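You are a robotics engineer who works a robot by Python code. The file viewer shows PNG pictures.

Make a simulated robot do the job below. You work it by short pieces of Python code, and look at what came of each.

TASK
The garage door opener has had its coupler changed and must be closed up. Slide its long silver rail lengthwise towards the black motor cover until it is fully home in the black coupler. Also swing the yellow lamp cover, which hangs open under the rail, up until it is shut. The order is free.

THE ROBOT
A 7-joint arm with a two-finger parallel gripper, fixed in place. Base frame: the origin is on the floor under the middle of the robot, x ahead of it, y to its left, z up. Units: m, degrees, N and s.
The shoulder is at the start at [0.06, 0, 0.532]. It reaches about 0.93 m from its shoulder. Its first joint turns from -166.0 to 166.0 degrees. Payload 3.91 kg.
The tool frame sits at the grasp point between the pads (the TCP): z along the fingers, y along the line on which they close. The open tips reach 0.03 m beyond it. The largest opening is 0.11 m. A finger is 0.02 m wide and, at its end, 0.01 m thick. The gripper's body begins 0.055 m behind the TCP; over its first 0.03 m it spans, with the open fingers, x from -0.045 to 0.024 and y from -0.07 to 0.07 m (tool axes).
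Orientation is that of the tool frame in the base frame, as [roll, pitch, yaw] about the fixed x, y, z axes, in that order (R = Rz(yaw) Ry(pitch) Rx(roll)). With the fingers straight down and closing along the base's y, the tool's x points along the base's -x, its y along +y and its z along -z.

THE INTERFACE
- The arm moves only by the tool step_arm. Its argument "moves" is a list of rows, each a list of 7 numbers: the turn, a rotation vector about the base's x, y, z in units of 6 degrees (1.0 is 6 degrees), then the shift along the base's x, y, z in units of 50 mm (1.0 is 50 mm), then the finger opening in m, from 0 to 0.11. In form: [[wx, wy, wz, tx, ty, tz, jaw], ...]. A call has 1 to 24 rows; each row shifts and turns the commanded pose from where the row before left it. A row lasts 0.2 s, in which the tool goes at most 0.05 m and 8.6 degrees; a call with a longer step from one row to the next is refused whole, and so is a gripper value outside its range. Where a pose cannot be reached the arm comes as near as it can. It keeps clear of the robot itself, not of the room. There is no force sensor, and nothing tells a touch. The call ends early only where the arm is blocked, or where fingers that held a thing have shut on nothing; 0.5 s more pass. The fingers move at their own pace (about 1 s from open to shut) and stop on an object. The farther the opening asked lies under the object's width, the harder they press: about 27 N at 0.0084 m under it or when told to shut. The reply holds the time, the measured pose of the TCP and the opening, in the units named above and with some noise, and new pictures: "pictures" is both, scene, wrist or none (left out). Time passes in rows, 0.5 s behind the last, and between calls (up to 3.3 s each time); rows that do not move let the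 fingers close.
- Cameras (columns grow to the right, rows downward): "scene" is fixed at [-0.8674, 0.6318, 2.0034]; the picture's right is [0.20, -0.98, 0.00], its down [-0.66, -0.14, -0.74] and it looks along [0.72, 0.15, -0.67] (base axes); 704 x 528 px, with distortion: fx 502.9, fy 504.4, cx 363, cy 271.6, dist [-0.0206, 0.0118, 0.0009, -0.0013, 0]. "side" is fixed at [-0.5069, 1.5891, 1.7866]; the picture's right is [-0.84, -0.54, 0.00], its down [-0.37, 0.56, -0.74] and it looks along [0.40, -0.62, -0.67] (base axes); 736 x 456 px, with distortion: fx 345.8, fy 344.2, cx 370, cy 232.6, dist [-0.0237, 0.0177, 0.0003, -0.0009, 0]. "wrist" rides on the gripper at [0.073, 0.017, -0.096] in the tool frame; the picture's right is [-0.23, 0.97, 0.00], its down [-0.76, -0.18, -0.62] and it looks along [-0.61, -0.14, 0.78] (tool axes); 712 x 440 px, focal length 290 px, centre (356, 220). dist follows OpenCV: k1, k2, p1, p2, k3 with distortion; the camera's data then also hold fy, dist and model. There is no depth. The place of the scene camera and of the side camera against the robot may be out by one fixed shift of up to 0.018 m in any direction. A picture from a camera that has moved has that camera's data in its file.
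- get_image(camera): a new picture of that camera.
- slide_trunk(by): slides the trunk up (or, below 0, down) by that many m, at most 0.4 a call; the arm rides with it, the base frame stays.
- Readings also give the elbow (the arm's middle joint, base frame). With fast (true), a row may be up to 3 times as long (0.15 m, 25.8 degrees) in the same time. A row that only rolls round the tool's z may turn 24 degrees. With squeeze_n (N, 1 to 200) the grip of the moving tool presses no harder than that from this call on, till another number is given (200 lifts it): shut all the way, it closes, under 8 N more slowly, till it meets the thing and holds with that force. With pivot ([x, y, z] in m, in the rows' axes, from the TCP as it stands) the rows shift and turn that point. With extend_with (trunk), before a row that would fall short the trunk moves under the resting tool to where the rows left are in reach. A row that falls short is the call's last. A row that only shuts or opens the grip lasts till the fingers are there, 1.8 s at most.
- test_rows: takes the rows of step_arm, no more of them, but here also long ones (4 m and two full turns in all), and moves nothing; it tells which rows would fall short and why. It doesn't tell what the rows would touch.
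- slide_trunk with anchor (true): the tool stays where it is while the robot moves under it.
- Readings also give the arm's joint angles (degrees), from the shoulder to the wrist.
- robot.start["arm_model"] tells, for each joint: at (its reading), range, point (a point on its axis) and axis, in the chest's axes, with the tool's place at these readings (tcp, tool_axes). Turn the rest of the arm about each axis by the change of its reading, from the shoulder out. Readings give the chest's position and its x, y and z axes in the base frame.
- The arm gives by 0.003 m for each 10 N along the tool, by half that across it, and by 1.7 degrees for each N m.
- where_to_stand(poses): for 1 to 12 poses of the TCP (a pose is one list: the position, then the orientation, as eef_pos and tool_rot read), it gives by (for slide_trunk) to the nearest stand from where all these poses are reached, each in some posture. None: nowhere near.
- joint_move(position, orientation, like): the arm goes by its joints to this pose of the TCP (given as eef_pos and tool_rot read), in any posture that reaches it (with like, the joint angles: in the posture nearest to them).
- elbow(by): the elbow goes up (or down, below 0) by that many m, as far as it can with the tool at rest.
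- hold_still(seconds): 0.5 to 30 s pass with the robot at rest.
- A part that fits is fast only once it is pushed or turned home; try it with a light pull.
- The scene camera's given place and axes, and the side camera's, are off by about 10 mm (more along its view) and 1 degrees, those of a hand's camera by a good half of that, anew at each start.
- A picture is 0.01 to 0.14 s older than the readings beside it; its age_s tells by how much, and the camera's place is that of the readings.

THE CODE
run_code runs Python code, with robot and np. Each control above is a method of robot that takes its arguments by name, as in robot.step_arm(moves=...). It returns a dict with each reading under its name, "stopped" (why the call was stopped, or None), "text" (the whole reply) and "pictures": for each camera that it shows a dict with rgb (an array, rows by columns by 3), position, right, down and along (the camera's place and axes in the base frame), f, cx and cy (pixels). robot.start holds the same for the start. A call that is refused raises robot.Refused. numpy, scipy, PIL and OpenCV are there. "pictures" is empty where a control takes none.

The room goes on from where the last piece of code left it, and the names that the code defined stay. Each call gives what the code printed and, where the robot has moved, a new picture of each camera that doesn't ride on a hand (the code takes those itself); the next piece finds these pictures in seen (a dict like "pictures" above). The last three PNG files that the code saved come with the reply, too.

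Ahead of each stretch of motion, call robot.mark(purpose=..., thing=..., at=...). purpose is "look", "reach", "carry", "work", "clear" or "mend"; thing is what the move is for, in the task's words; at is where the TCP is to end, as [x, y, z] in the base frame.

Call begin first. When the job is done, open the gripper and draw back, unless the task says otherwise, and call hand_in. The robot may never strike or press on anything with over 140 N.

Request:
begin()

```text
The code runs in /workdir/runs/start0.
t: 0.0
eef_pos: [0.3316, 0.0644, 0.8315]
tool_rot: [-179.9, 0.1, -179.9]
opening: 0.11
joint angles: [4.4, -13.1, 12.7, 86.9, 3.0, 105.9, 8.8]
elbow: [0.0099, 0.0123, 0.9031]
trunk travel left (down, up): [-0.087, 0.103]
chest position: [0.0008, 0.0017, 0.5316]
chest axes: [[1.0, 0.0, -0.0003], [0.0, 1.0, -0.0014], [0.0003, 0.0014, 1.0]]
at 0 s; pictures: scene, side
```

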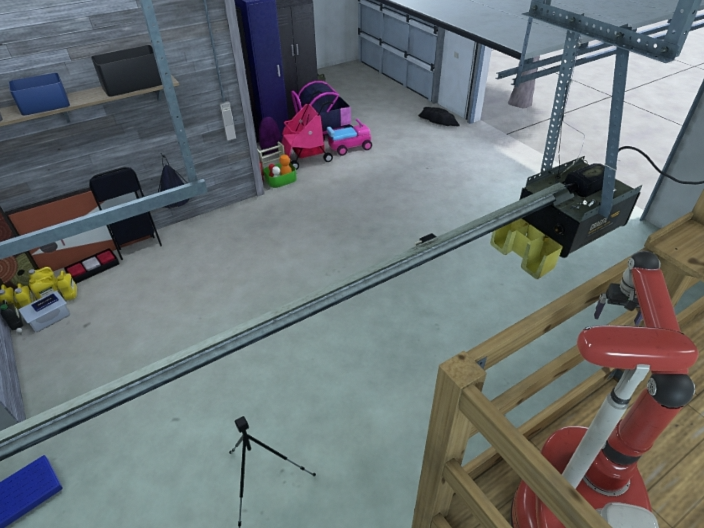

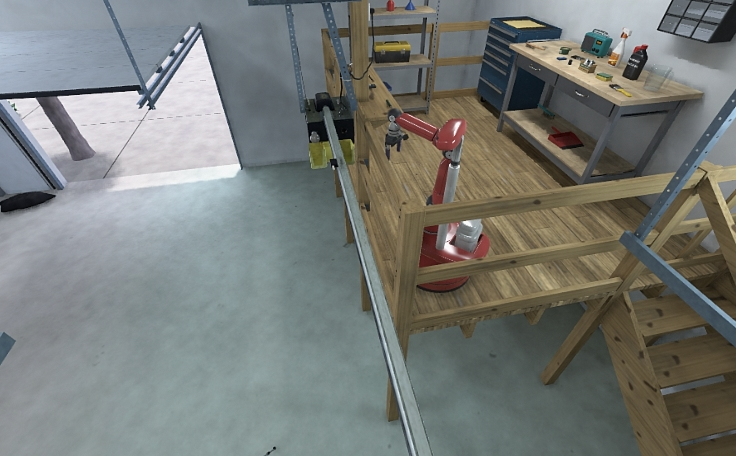

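```python
import cv2, json
from PIL import Image
s=robot.start
print({k:v for k,v in s.items() if k not in('pictures',)})
pics={}
for c in ['scene','side','wrist']:
    r=robot.get_image(camera=c)
    p=r['pictures'][c]; pics[c]=p
    print(c,{k:v for k,v in p.items() if k!='rgb'})
def crop(p,box,sc,name):
    im=Image.fromarray(p['rgb']).crop(box); im=im.resize((im.width*sc,im.height*sc),Image.BICUBIC); im.save(name)
crop(pics['scene'],(400,120,704,340),4,'a.png')
crop(pics['side'],(270,60,470,220),6,'b.png')
crop(pics['wrist'],(0,0,712,440),2,'c.png')
```

```text
{'stopped': None, 'text': 't: 0.0\neef_pos: [0.3316, 0.0644, 0.8315]\ntool_rot: [-179.9, 0.1, -179.9]\nopening: 0.11\njoint angles: [4.4, -13.1, 12.7, 86.9, 3.0, 105.9, 8.8]\nelbow: [0.0099, 0.0123, 0.9031]\ntrunk travel left (down, up): [-0.087, 0.103]\nchest position: [0.0008, 0.0017, 0.5316]\nchest axes: [[1.0, 0.0, -0.0003], [0.0, 1.0, -0.0014], [0.0003, 0.0014, 1.0]]', 't': 0.0, 'eef_pos': [0.3316, 0.0644, 0.8315], 'tool_rot': [-179.9, 0.1, -179.9], 'opening': 0.11, 'joint angles': [4.4, -13.1, 12.7, 86.9, 3.0, 105.9, 8.8], 'elbow': [0.0099, 0.0123, 0.9031], 'trunk travel left (down, up)': [-0.087, 0.103], 'chest position': [0.0008, 0.0017, 0.5316], 'chest axes': [[1.0, 0.0, -0.0003], [0.0, 1.0, -0.0014], [0.0003, 0.0014, 1.0]], 'arm_model': {'at': [4.38, -13.05, 12.66, 86.85, 3.0, 105.85, 8.79], 'range': [[-164.0, 164.0], [-84.0, 118.0], [-147.0, 147.0], [2.0, 147.0], [-164.0, 164.0], [-115.0, 115.0], [-172.0, 172.0]], 'point': [[0.0599, -0.0005, -0.1673], [0.0598, -0.0007, 0.0002], [0.0345, 0.001, 0.1097], [0.012, 0.0107, 0.3733], [0.1066, 0.0272, 0.4402], [0.33, 0.0616, 0.5046], [0.33, 0.0617, 0.4346]], 'axis': [[0.0003, 0.0014, -1.0], [0.0764, 0.9971, 0.0014], [-0.2255, 0.0159, 0.9741], [-0.1383, 0.9892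, -0.0482], [0.9505, 0.1462, 0.2741], [-0.1527, 0.9883, 0.0021], [0.0006, 0.0023, -1.0]], 'slides': [False, False, False, False, False, False, False], 'tcp': [0.3301, 0.0621, 0.2996], 'tool_axes': [[-1.0, 0.0001, -0.0006], [0.0001, 1.0, 0.0023], [0.0006, 0.0023, -1.0]]}}
scene {'position': array([-0.8674,  0.6318,  2.0034]), 'right': array([ 0.2047, -0.9788,  0.    ]), 'down': array([-0.6596, -0.1379, -0.7389]), 'along': array([ 0.7232,  0.1513, -0.6738]), 'f': 502.9, 'cx': 363.0, 'cy': 271.6, 'fy': 504.4, 'dist': array([-0.0206,  0.0118,  0.0009, -0.0013,  0.    ]), 'model': 'radial', 'age_s': 0.091}
side {'position': array([-0.5069,  1.5891,  1.7866]), 'right': array([-0.8385, -0.5448,  0.    ]), 'down': array([-0.3654,  0.5624, -0.7418]), 'along': array([ 0.4041, -0.622 , -0.6707]), 'f': 345.8, 'cx': 370.0, 'cy': 232.6, 'fy': 344.2, 'dist': array([-0.0237,  0.0177,  0.0003, -0.0009,  0.    ]), 'model': 'radial', 'age_s': 0.085}
wrist {'position': array([0.2588, 0.08  , 0.9257]), 'right': array([ 0.2277,  0.9737, -0.0013]), 'down': array([ 0.7628, -0.1775,  0.6218]), 'along': array([ 0.6052, -0.1427, -0.7831]), 'f': 290.5, 'cx': 356.0, 'cy': 220.0, 'age_s': 0.089}
at 0 s; pictures: a.png, b.png, c.png
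```

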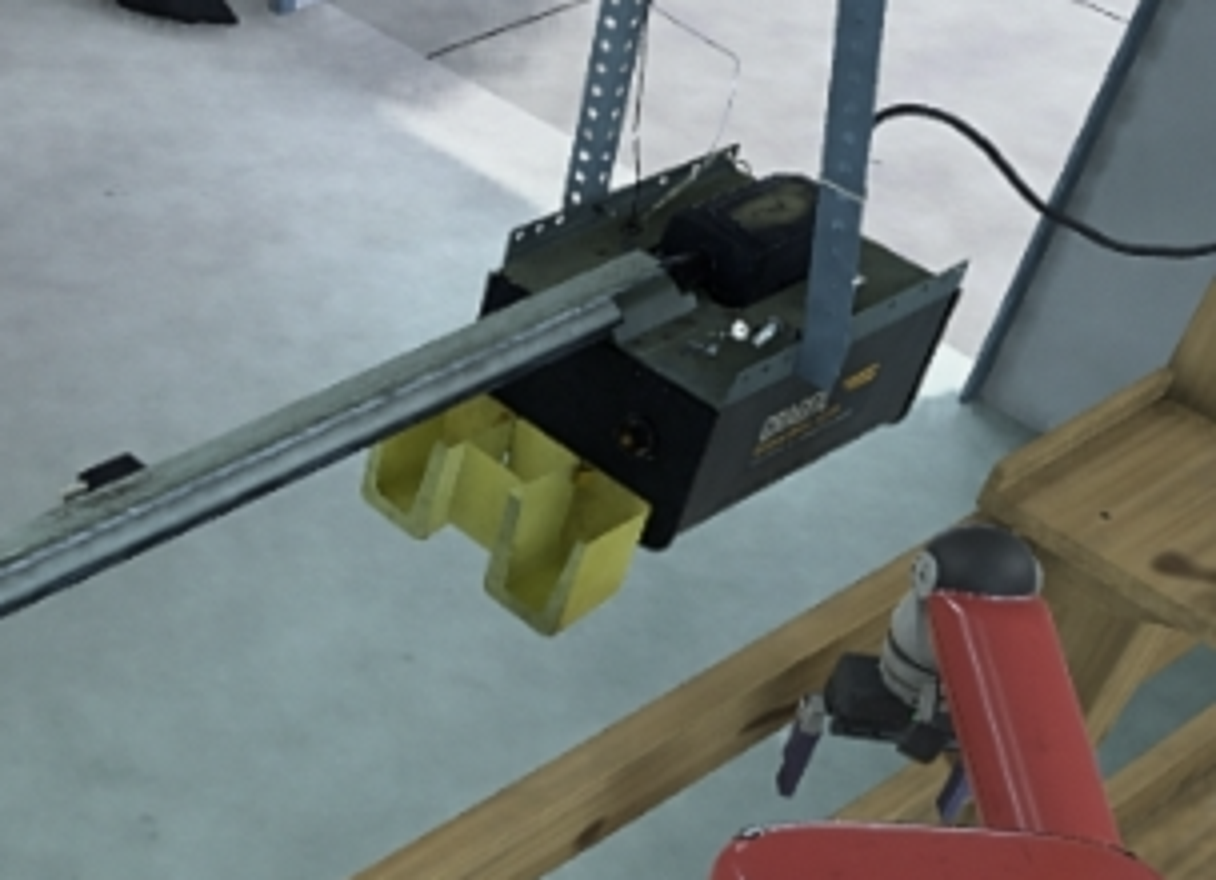

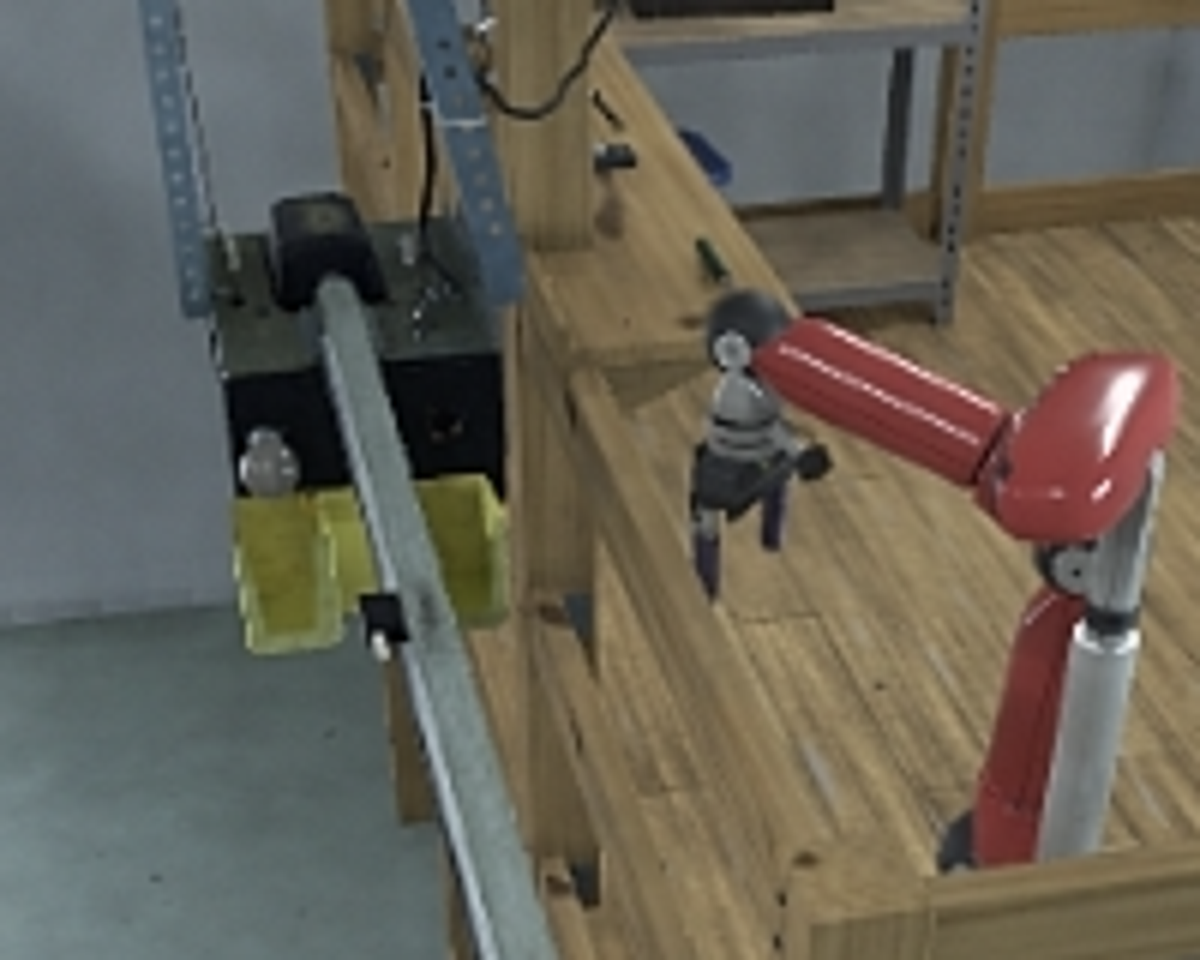

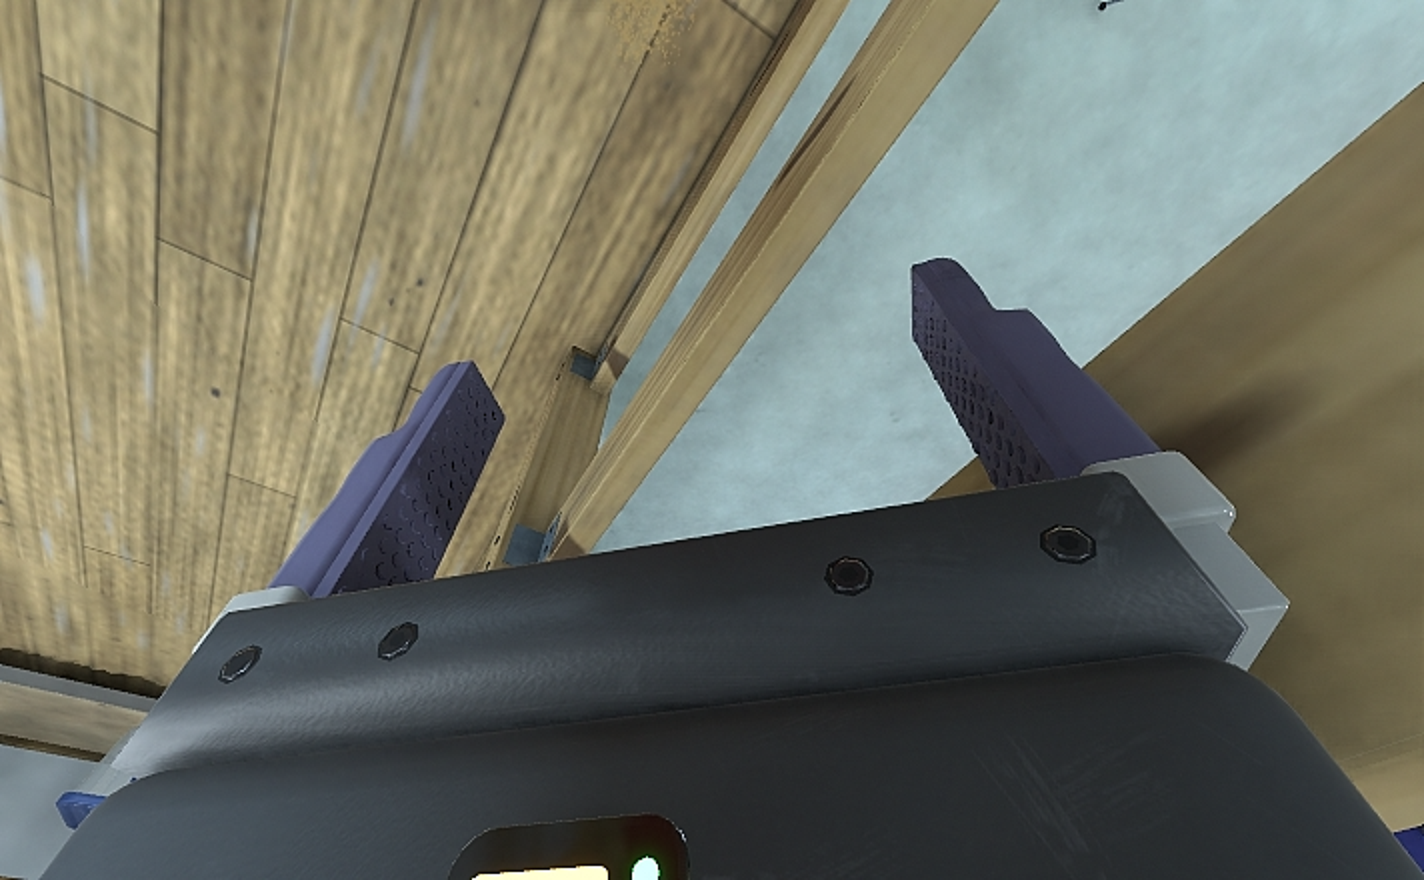

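```python
from PIL import ImageDraw
from scipy.spatial.transform import Rotation as Rot
def avg(c,n=8):
    a=[robot.get_image(camera=c)['pictures'][c] for _ in range(n)]
    p=dict(a[-1]); p['rgb']=np.clip(np.mean([x['rgb'].astype(float) for x in a],0)+.5,0,255).astype(np.uint8)
    for k in ['position','right','down','along']: p[k]=np.mean([x[k] for x in a],0)
    return p
def KD(p):
    return np.array([[p['f'],0,p['cx']],[0,p.get('fy',p['f']),p['cy']],[0,0,1.]]), np.array(p.get('dist',np.zeros(5)),float)
def RM(p): return np.array([p['right'],p['down'],p['along']],float)
def ray(p,uv):
    K,D=KD(p); x=cv2.undistortPoints(np.array([[uv]],float),K,D)[0,0]
    d=RM(p).T@np.array([x[0],x[1],1]); return np.array(p['position'],float),d/np.linalg.norm(d)
def proj(p,P):
    K,D=KD(p); P=np.atleast_2d(np.array(P,float)); Q=(P-p['position'])@RM(p).T
    return cv2.projectPoints(Q,np.zeros(3),np.zeros(3),K,D)[0][:,0]
def tri(*obs):
    A=np.zeros((3,3));b=np.zeros(3);rs=[ray(p,uv) for p,uv in obs]
    for o,d in rs:
        M=np.eye(3)-np.outer(d,d);A+=M;b+=M@o
    X=np.linalg.solve(A,b)
    return X.round(4),[round(float(np.linalg.norm(np.cross(X-o,d))),4) for o,d in rs]
def onplane(p,uv,n,c):
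    o,d=ray(p,uv); n=np.array(n,float); return o+d*(c-n@o)/(n@d)
def gcrop(p,box,sc,name,step=10,gam=1.0,pts=None,lines=None):
    a=p['rgb']
    if gam!=1: a=(255*(a/255.)**gam).astype(np.uint8)
    im=Image.fromarray(a).crop(box); im=im.resize((im.width*sc,im.height*sc),Image.BICUBIC)
    d=ImageDraw.Draw(im)
    T=lambda u,v:((u+.5-box[0])*sc,(v+.5-box[1])*sc)
    if step:
      for u in range((box[0]//step+1)*step,box[2],step):
        d.text((T(u,0)[0]-8,0),str(u),fill=(255,0,0))
        for v in range((box[1]//step+1)*step,box[3],step):
            x,y=T(u,v); d.ellipse((x-1,y-1,x+1,y+1),fill=(255,0,0))
      for v in range((box[1]//step+1)*step,box[3],step): d.text((0,T(0,v)[1]-5),str(v),fill=(255,0,0))
    if pts is not None:
        for uv in proj(p,pts):
            x,y=T(*uv); d.ellipse((x-3,y-3,x+3,y+3),outline=(0,255,0))
    if lines is not None:
        for L in lines:
            d.line([T(*uv) for uv in proj(p,L)],fill=(255,0,255),width=1)
    im.save(name)
S0=avg('scene');D0=avg('side');W0=avg('wrist')
gcrop(S0,(480,150,650,290),8,'a.png',gam=.7)
gcrop(D0,(295,85,415,185),11,'b.png',gam=.7)
gcrop(S0,(420,200,704,420),5,'c.png',step=20)
```

```text
at 0 s; pictures: a.png, b.png, c.png
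```

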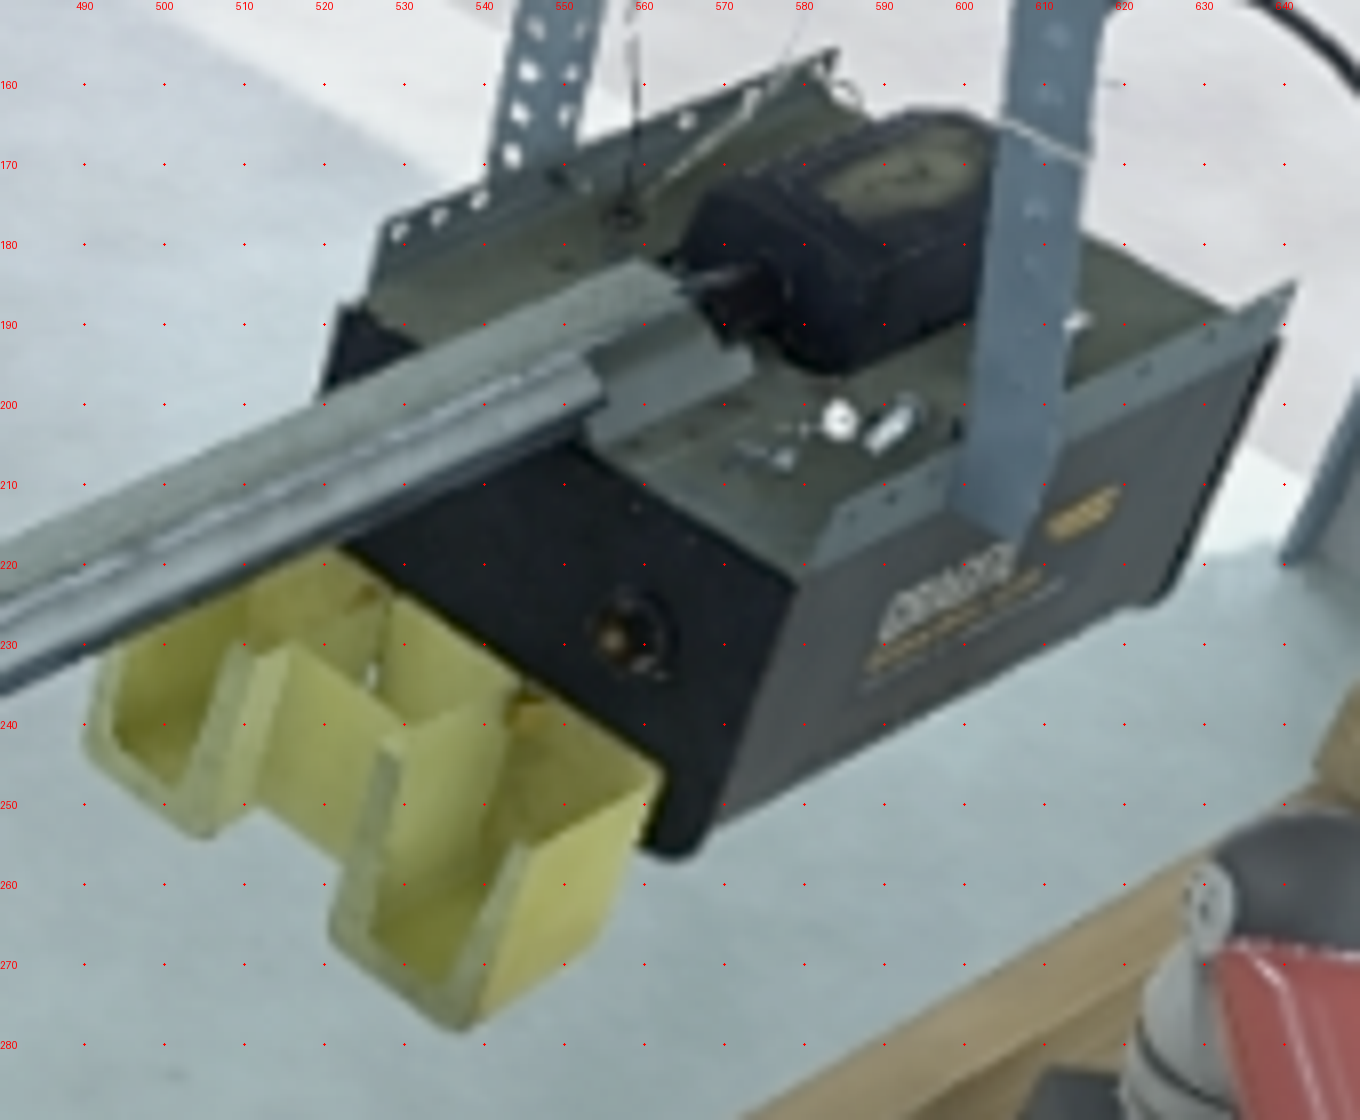

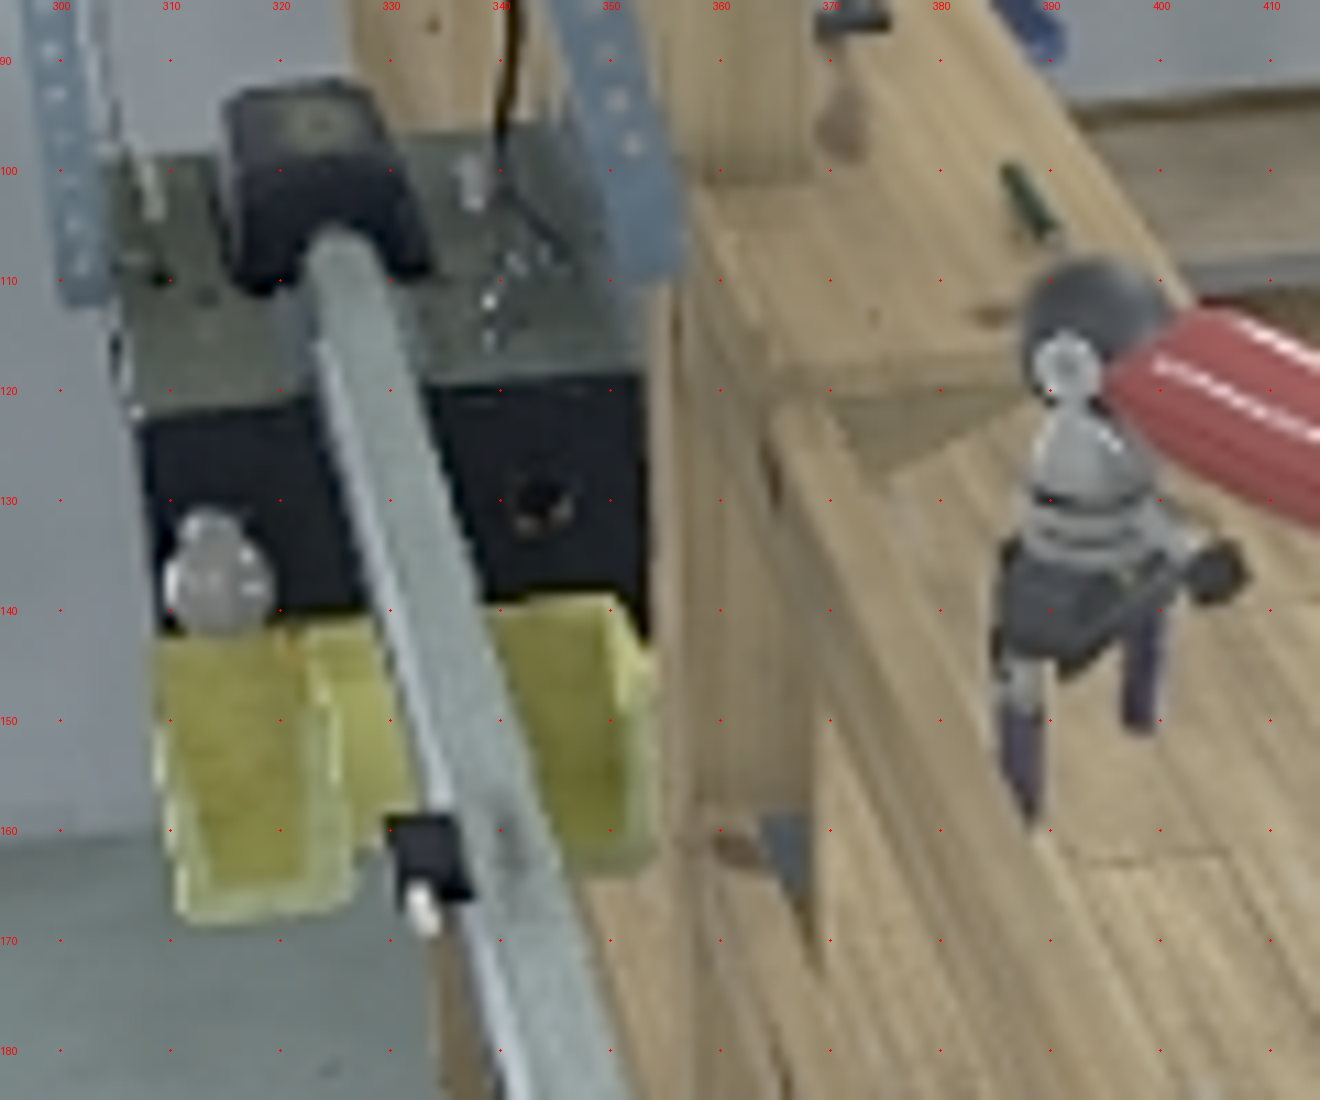

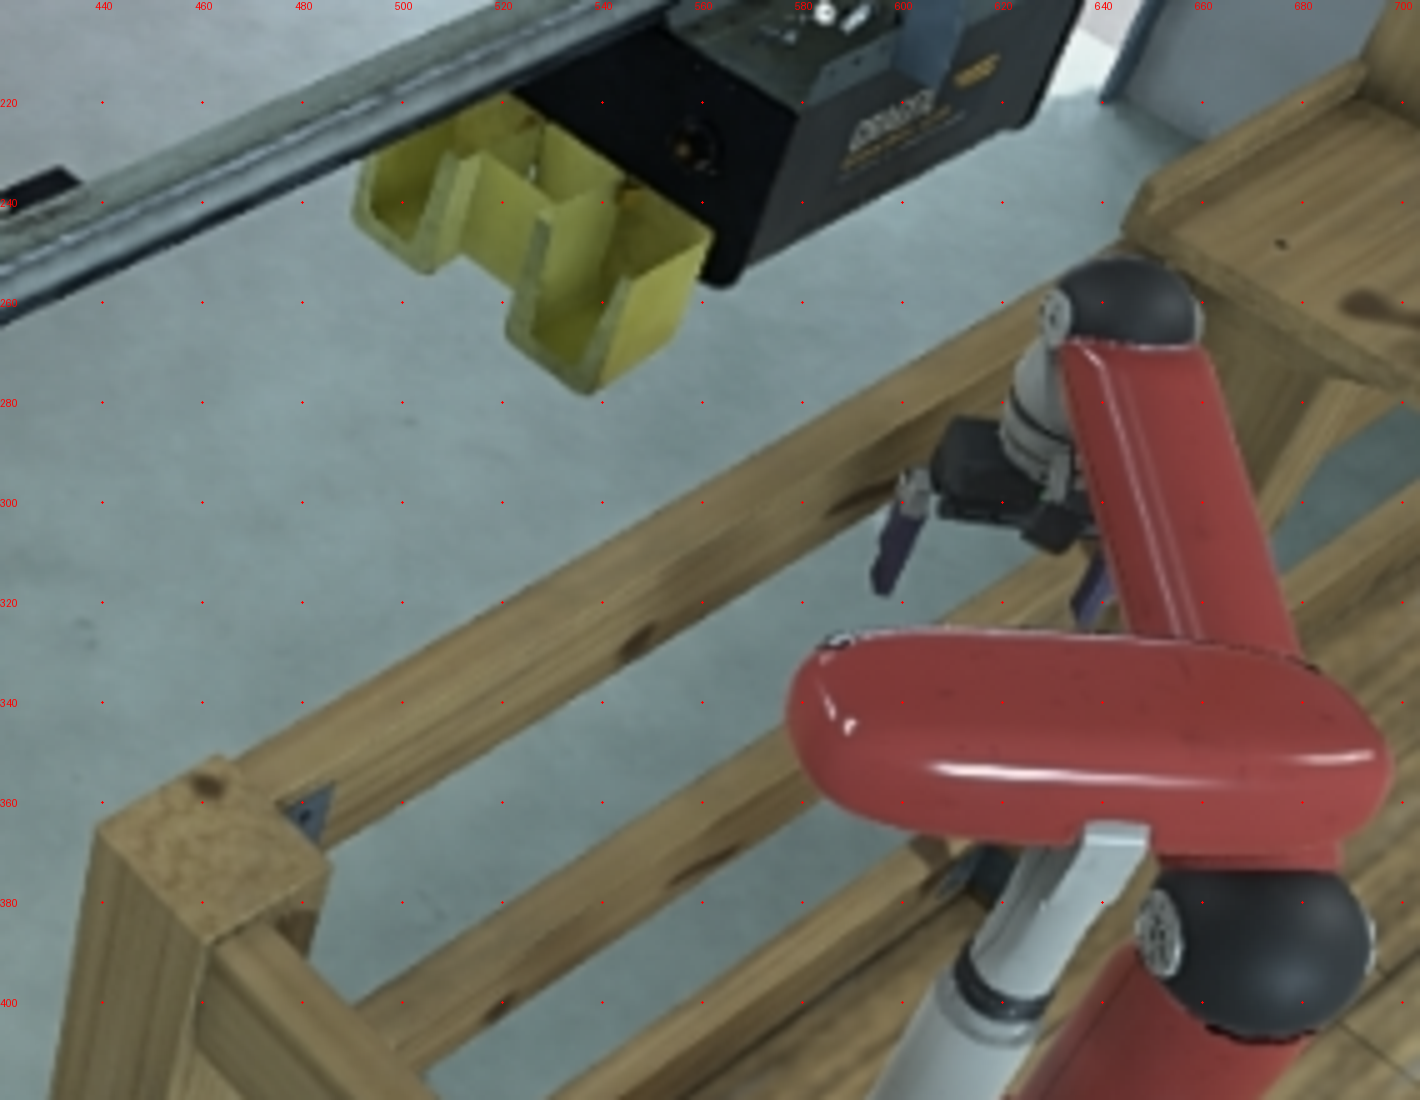

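```python
M={'tipL':((595.5,318),(388,159.5)),'tipR':((636,324.5),(398,151)),
'box near top':((579,222.5),(353,118.5)),'box far top':((522.5,188),(307,123)),
'socket':((558,228.5),(344,130)),
'cover hinge near':((562,246),(350,138.5)),
'cover near top tip':((545,255.5),(353,149)),
'cover near bottom tip':((537,278),(353,163)),
'cover far bottom tip':((490,243),(311.5,168)),
'cover far lobe inner bottom':((505.5,254),(326,166.5)),
'rail end top far':((559,181.5),(322.5,106)),
'rail end top near':((565.5,186),(328,105.5)),
'switch':((431.5,233),(329.5,158.5)),
'wristcap':((630.5,263),(391.5,118)),
}
for k,(a,b) in M.items(): print(k,*tri((S0,a),(D0,b)))
gcrop(D0,(350,160,500,300),8,'a.png',gam=.8)
gcrop(D0,(330,160,480,456),4,'b.png',gam=.8,step=20)
gcrop(S0,(0,200,460,480),3,'c.png',step=20)
```

```text
tipL [0.3275 0.1311 0.8218] [0.0081, 0.0081]
tipR [0.3356 0.004  0.8123] [0.0073, 0.0073]
box near top [0.4823 0.2331 1.0619] [0.0125, 0.0125]
box far top [0.6404 0.4004 1.0635] [0.013, 0.013]
socket [0.5052 0.2823 1.0137] [0.0124, 0.0124]
cover hinge near [0.488  0.2575 0.9603] [0.0117, 0.0117]
cover near top tip [0.4342 0.3129 0.9471] [0.018, 0.018]
cover near bottom tip [0.431  0.3167 0.8611] [0.0104, 0.0104]
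cover far bottom tip [0.578  0.4742 0.8646] [0.0119, 0.0119]
cover far lobe inner bottom [0.5282 0.42   0.8631] [0.0128, 0.0128]
rail end top far [0.6204 0.2959 1.1166] [0.0118, 0.0118]
rail end top near [0.6002 0.2769 1.1161] [0.0107, 0.0107]
switch [0.2818 0.6734 1.1064] [0.0098, 0.0098]
wristcap [0.3335 0.1026 1.0501] [0.0104, 0.0104]
at 0 s; pictures: a.png, b.png, c.png
```

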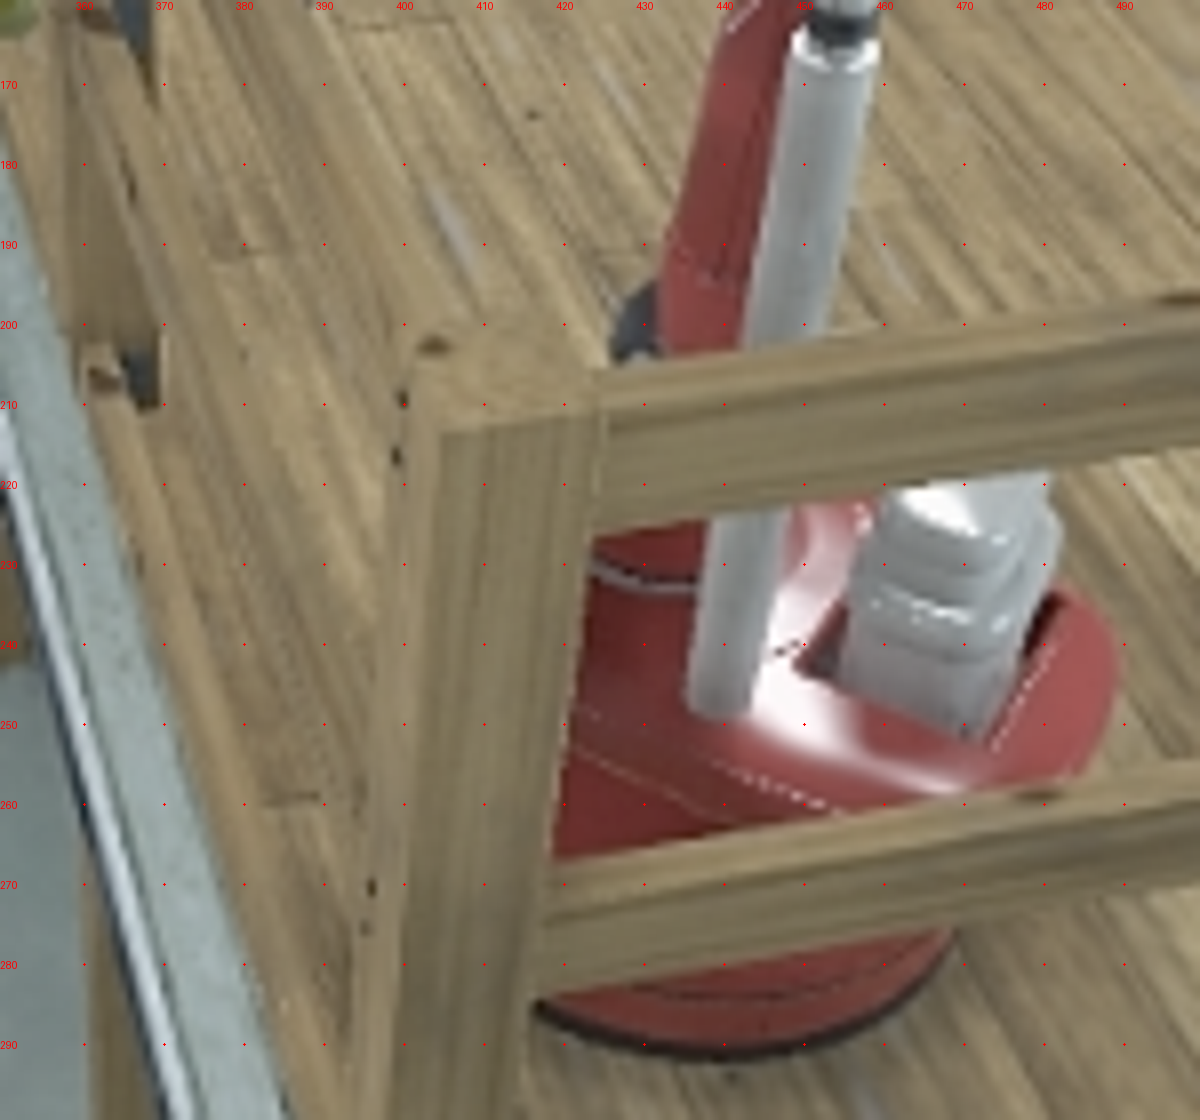

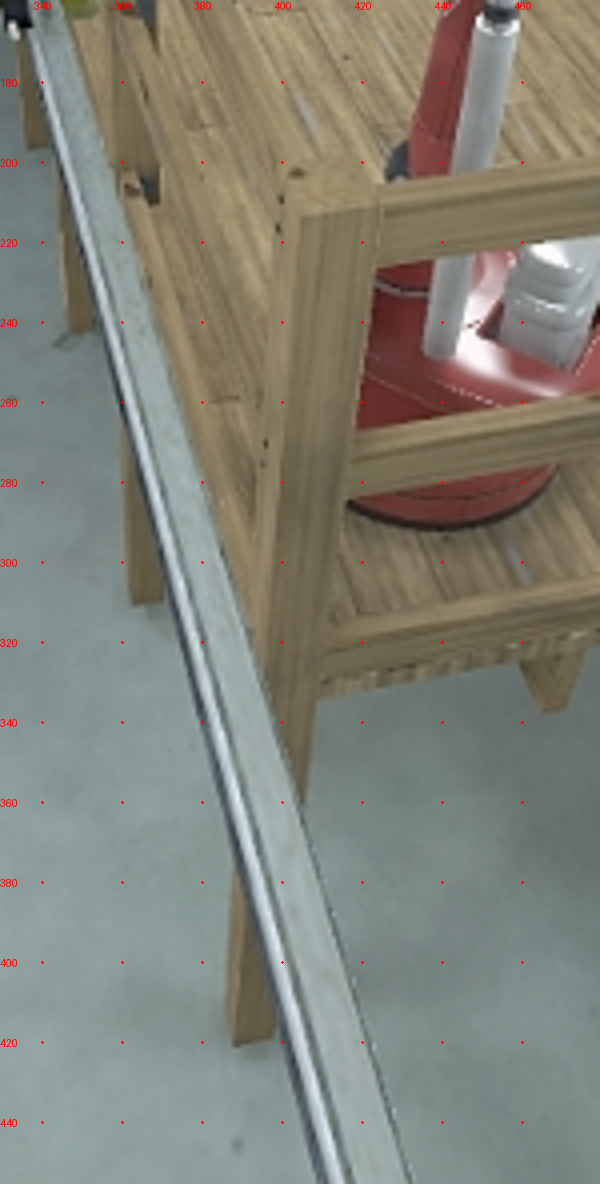

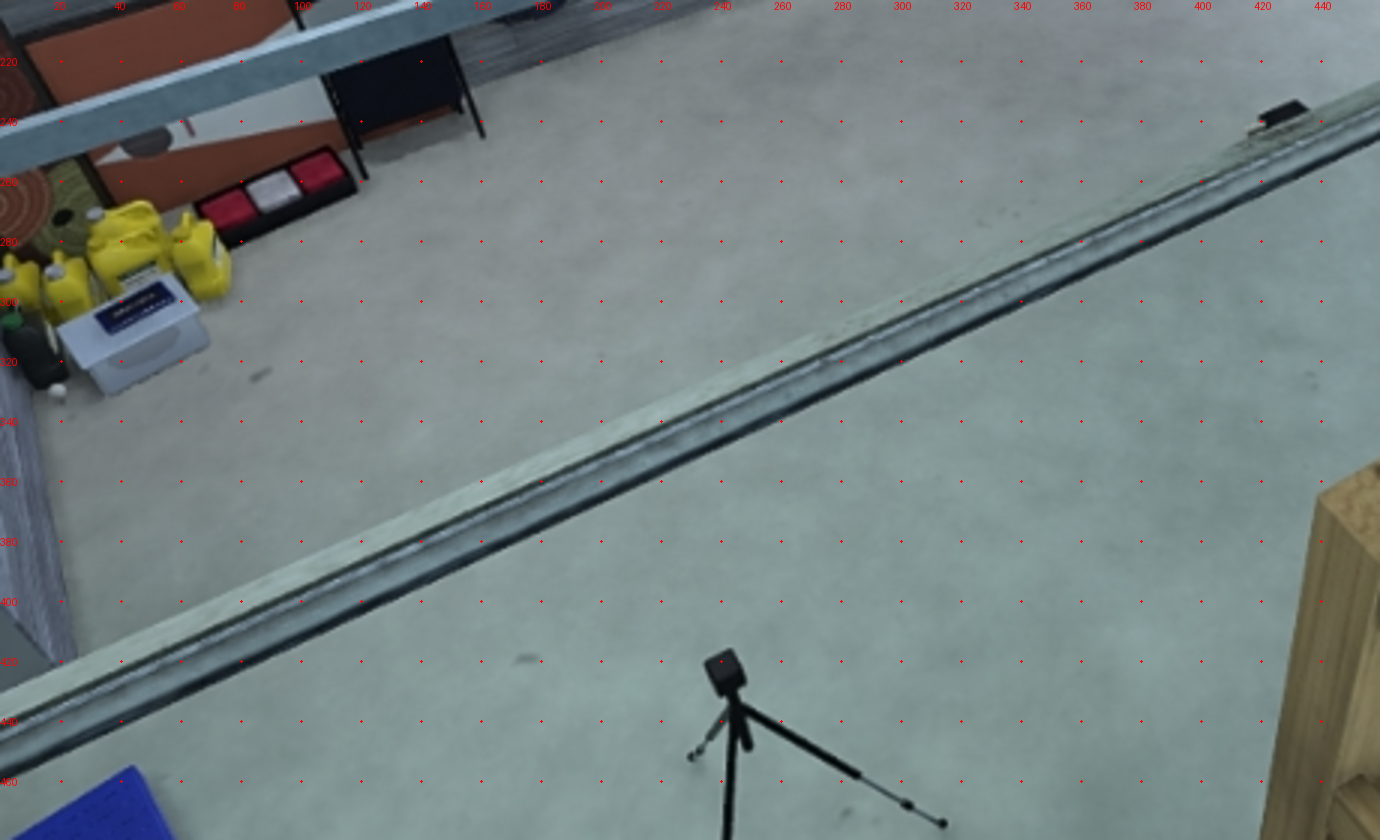

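```python
gcrop(S0,(560,230,704,400),7,'a.png',gam=.8)
gcrop(D0,(375,100,485,215),10,'b.png',gam=.8)
gcrop(S0,(400,340,704,528),4,'c.png',step=20,gam=.8)
```

```text
at 0 s; pictures: a.png, b.png, c.png
```

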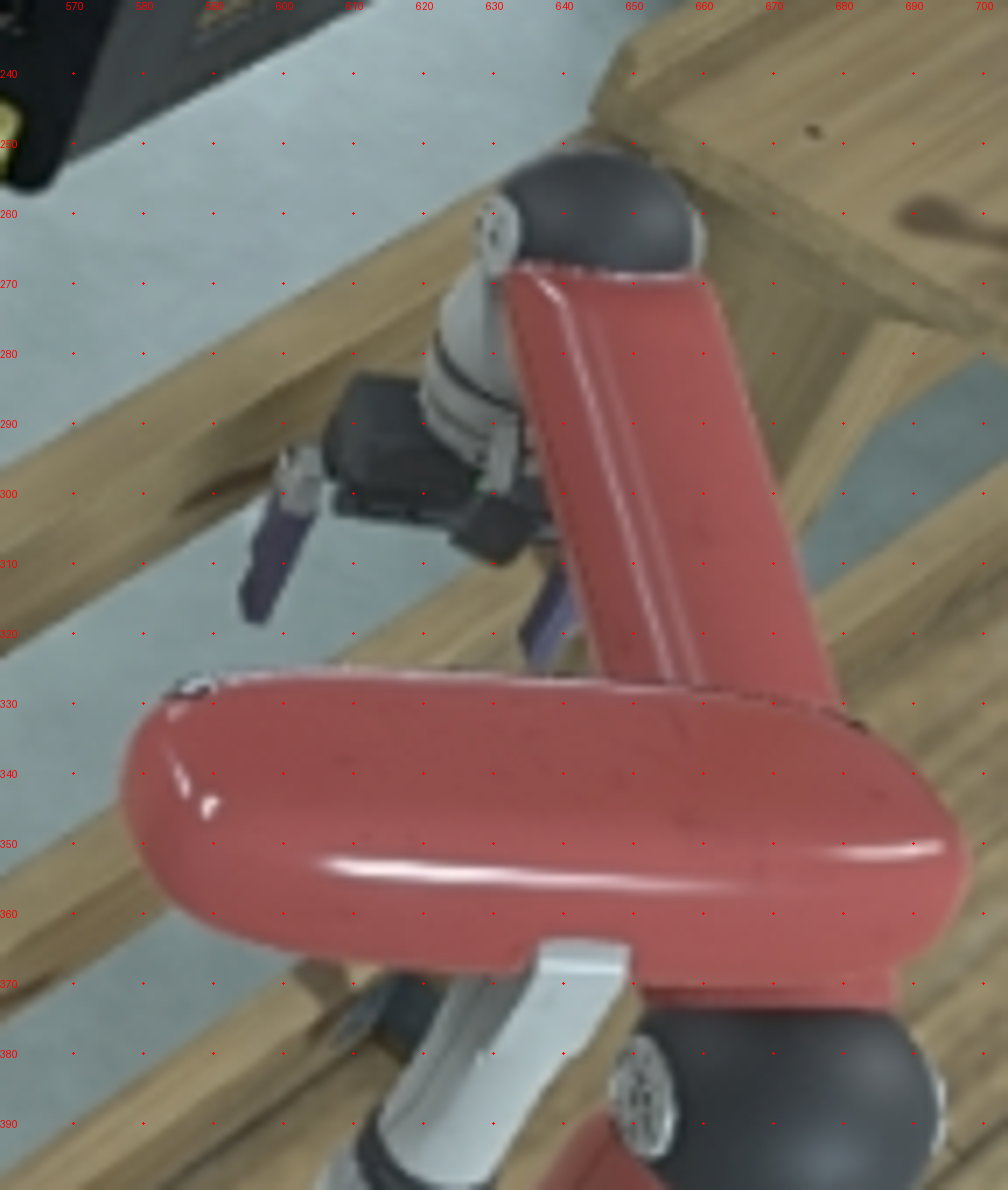

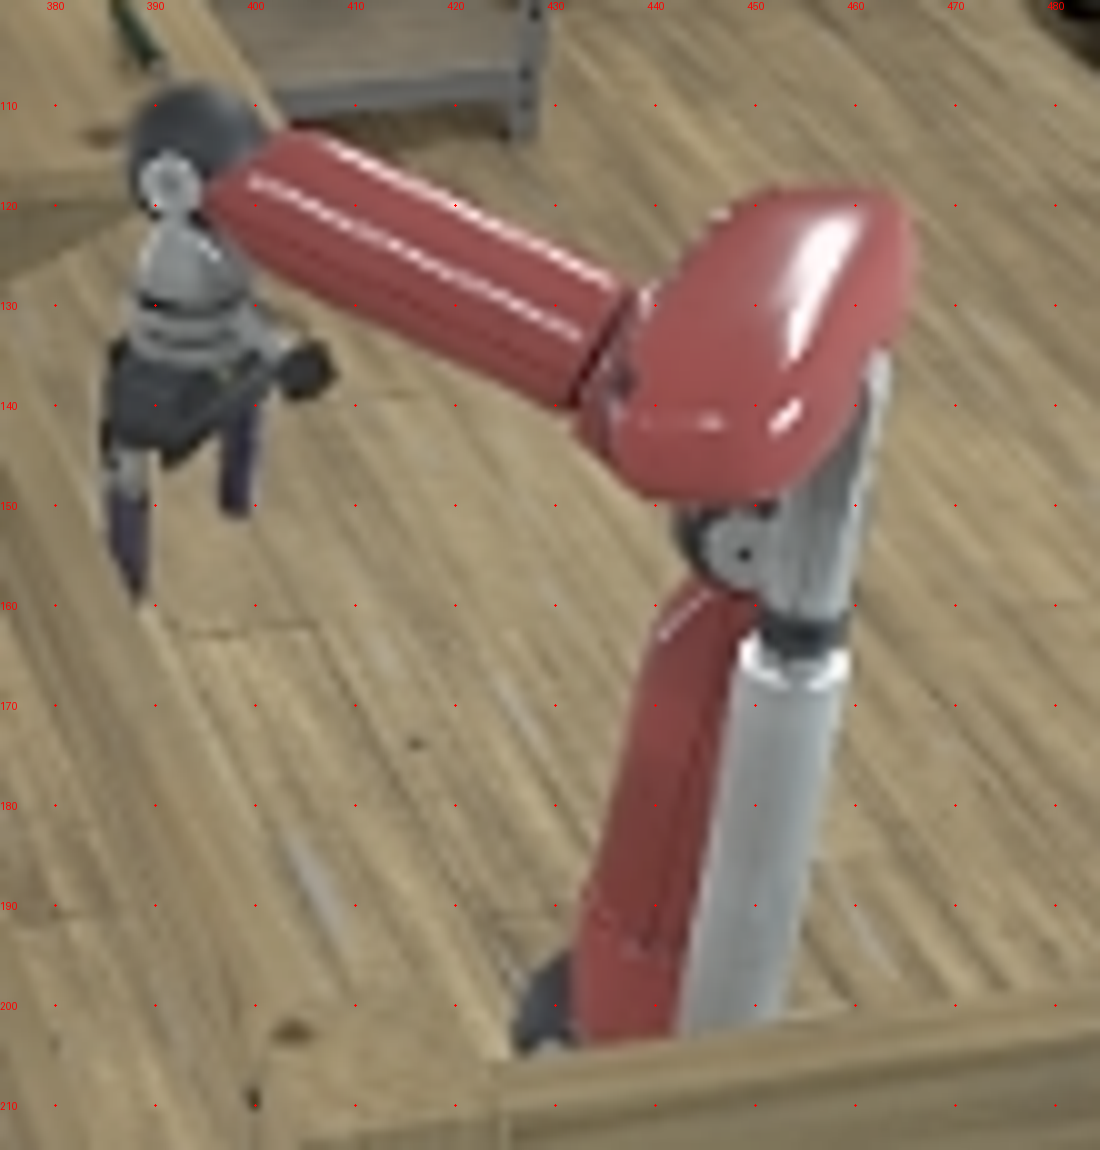

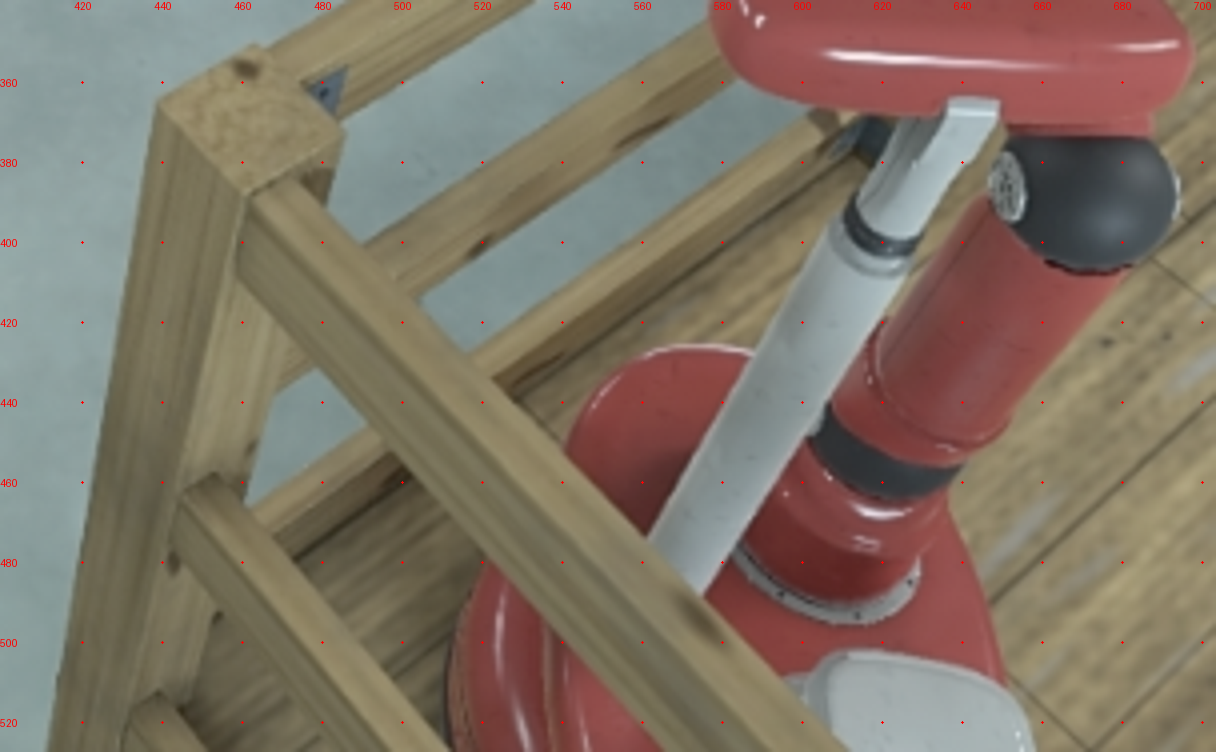

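```python
gcrop(S0,(400,0,704,230),4,'d.png',step=20,gam=.8)
gcrop(D0,(0,0,400,230),3,'e.png',step=20,gam=.8)
gcrop(W0,(200,0,712,320),3,'f.png',step=20,gam=.8)
```

```text
at 0 s; pictures: d.png, e.png, f.png
```

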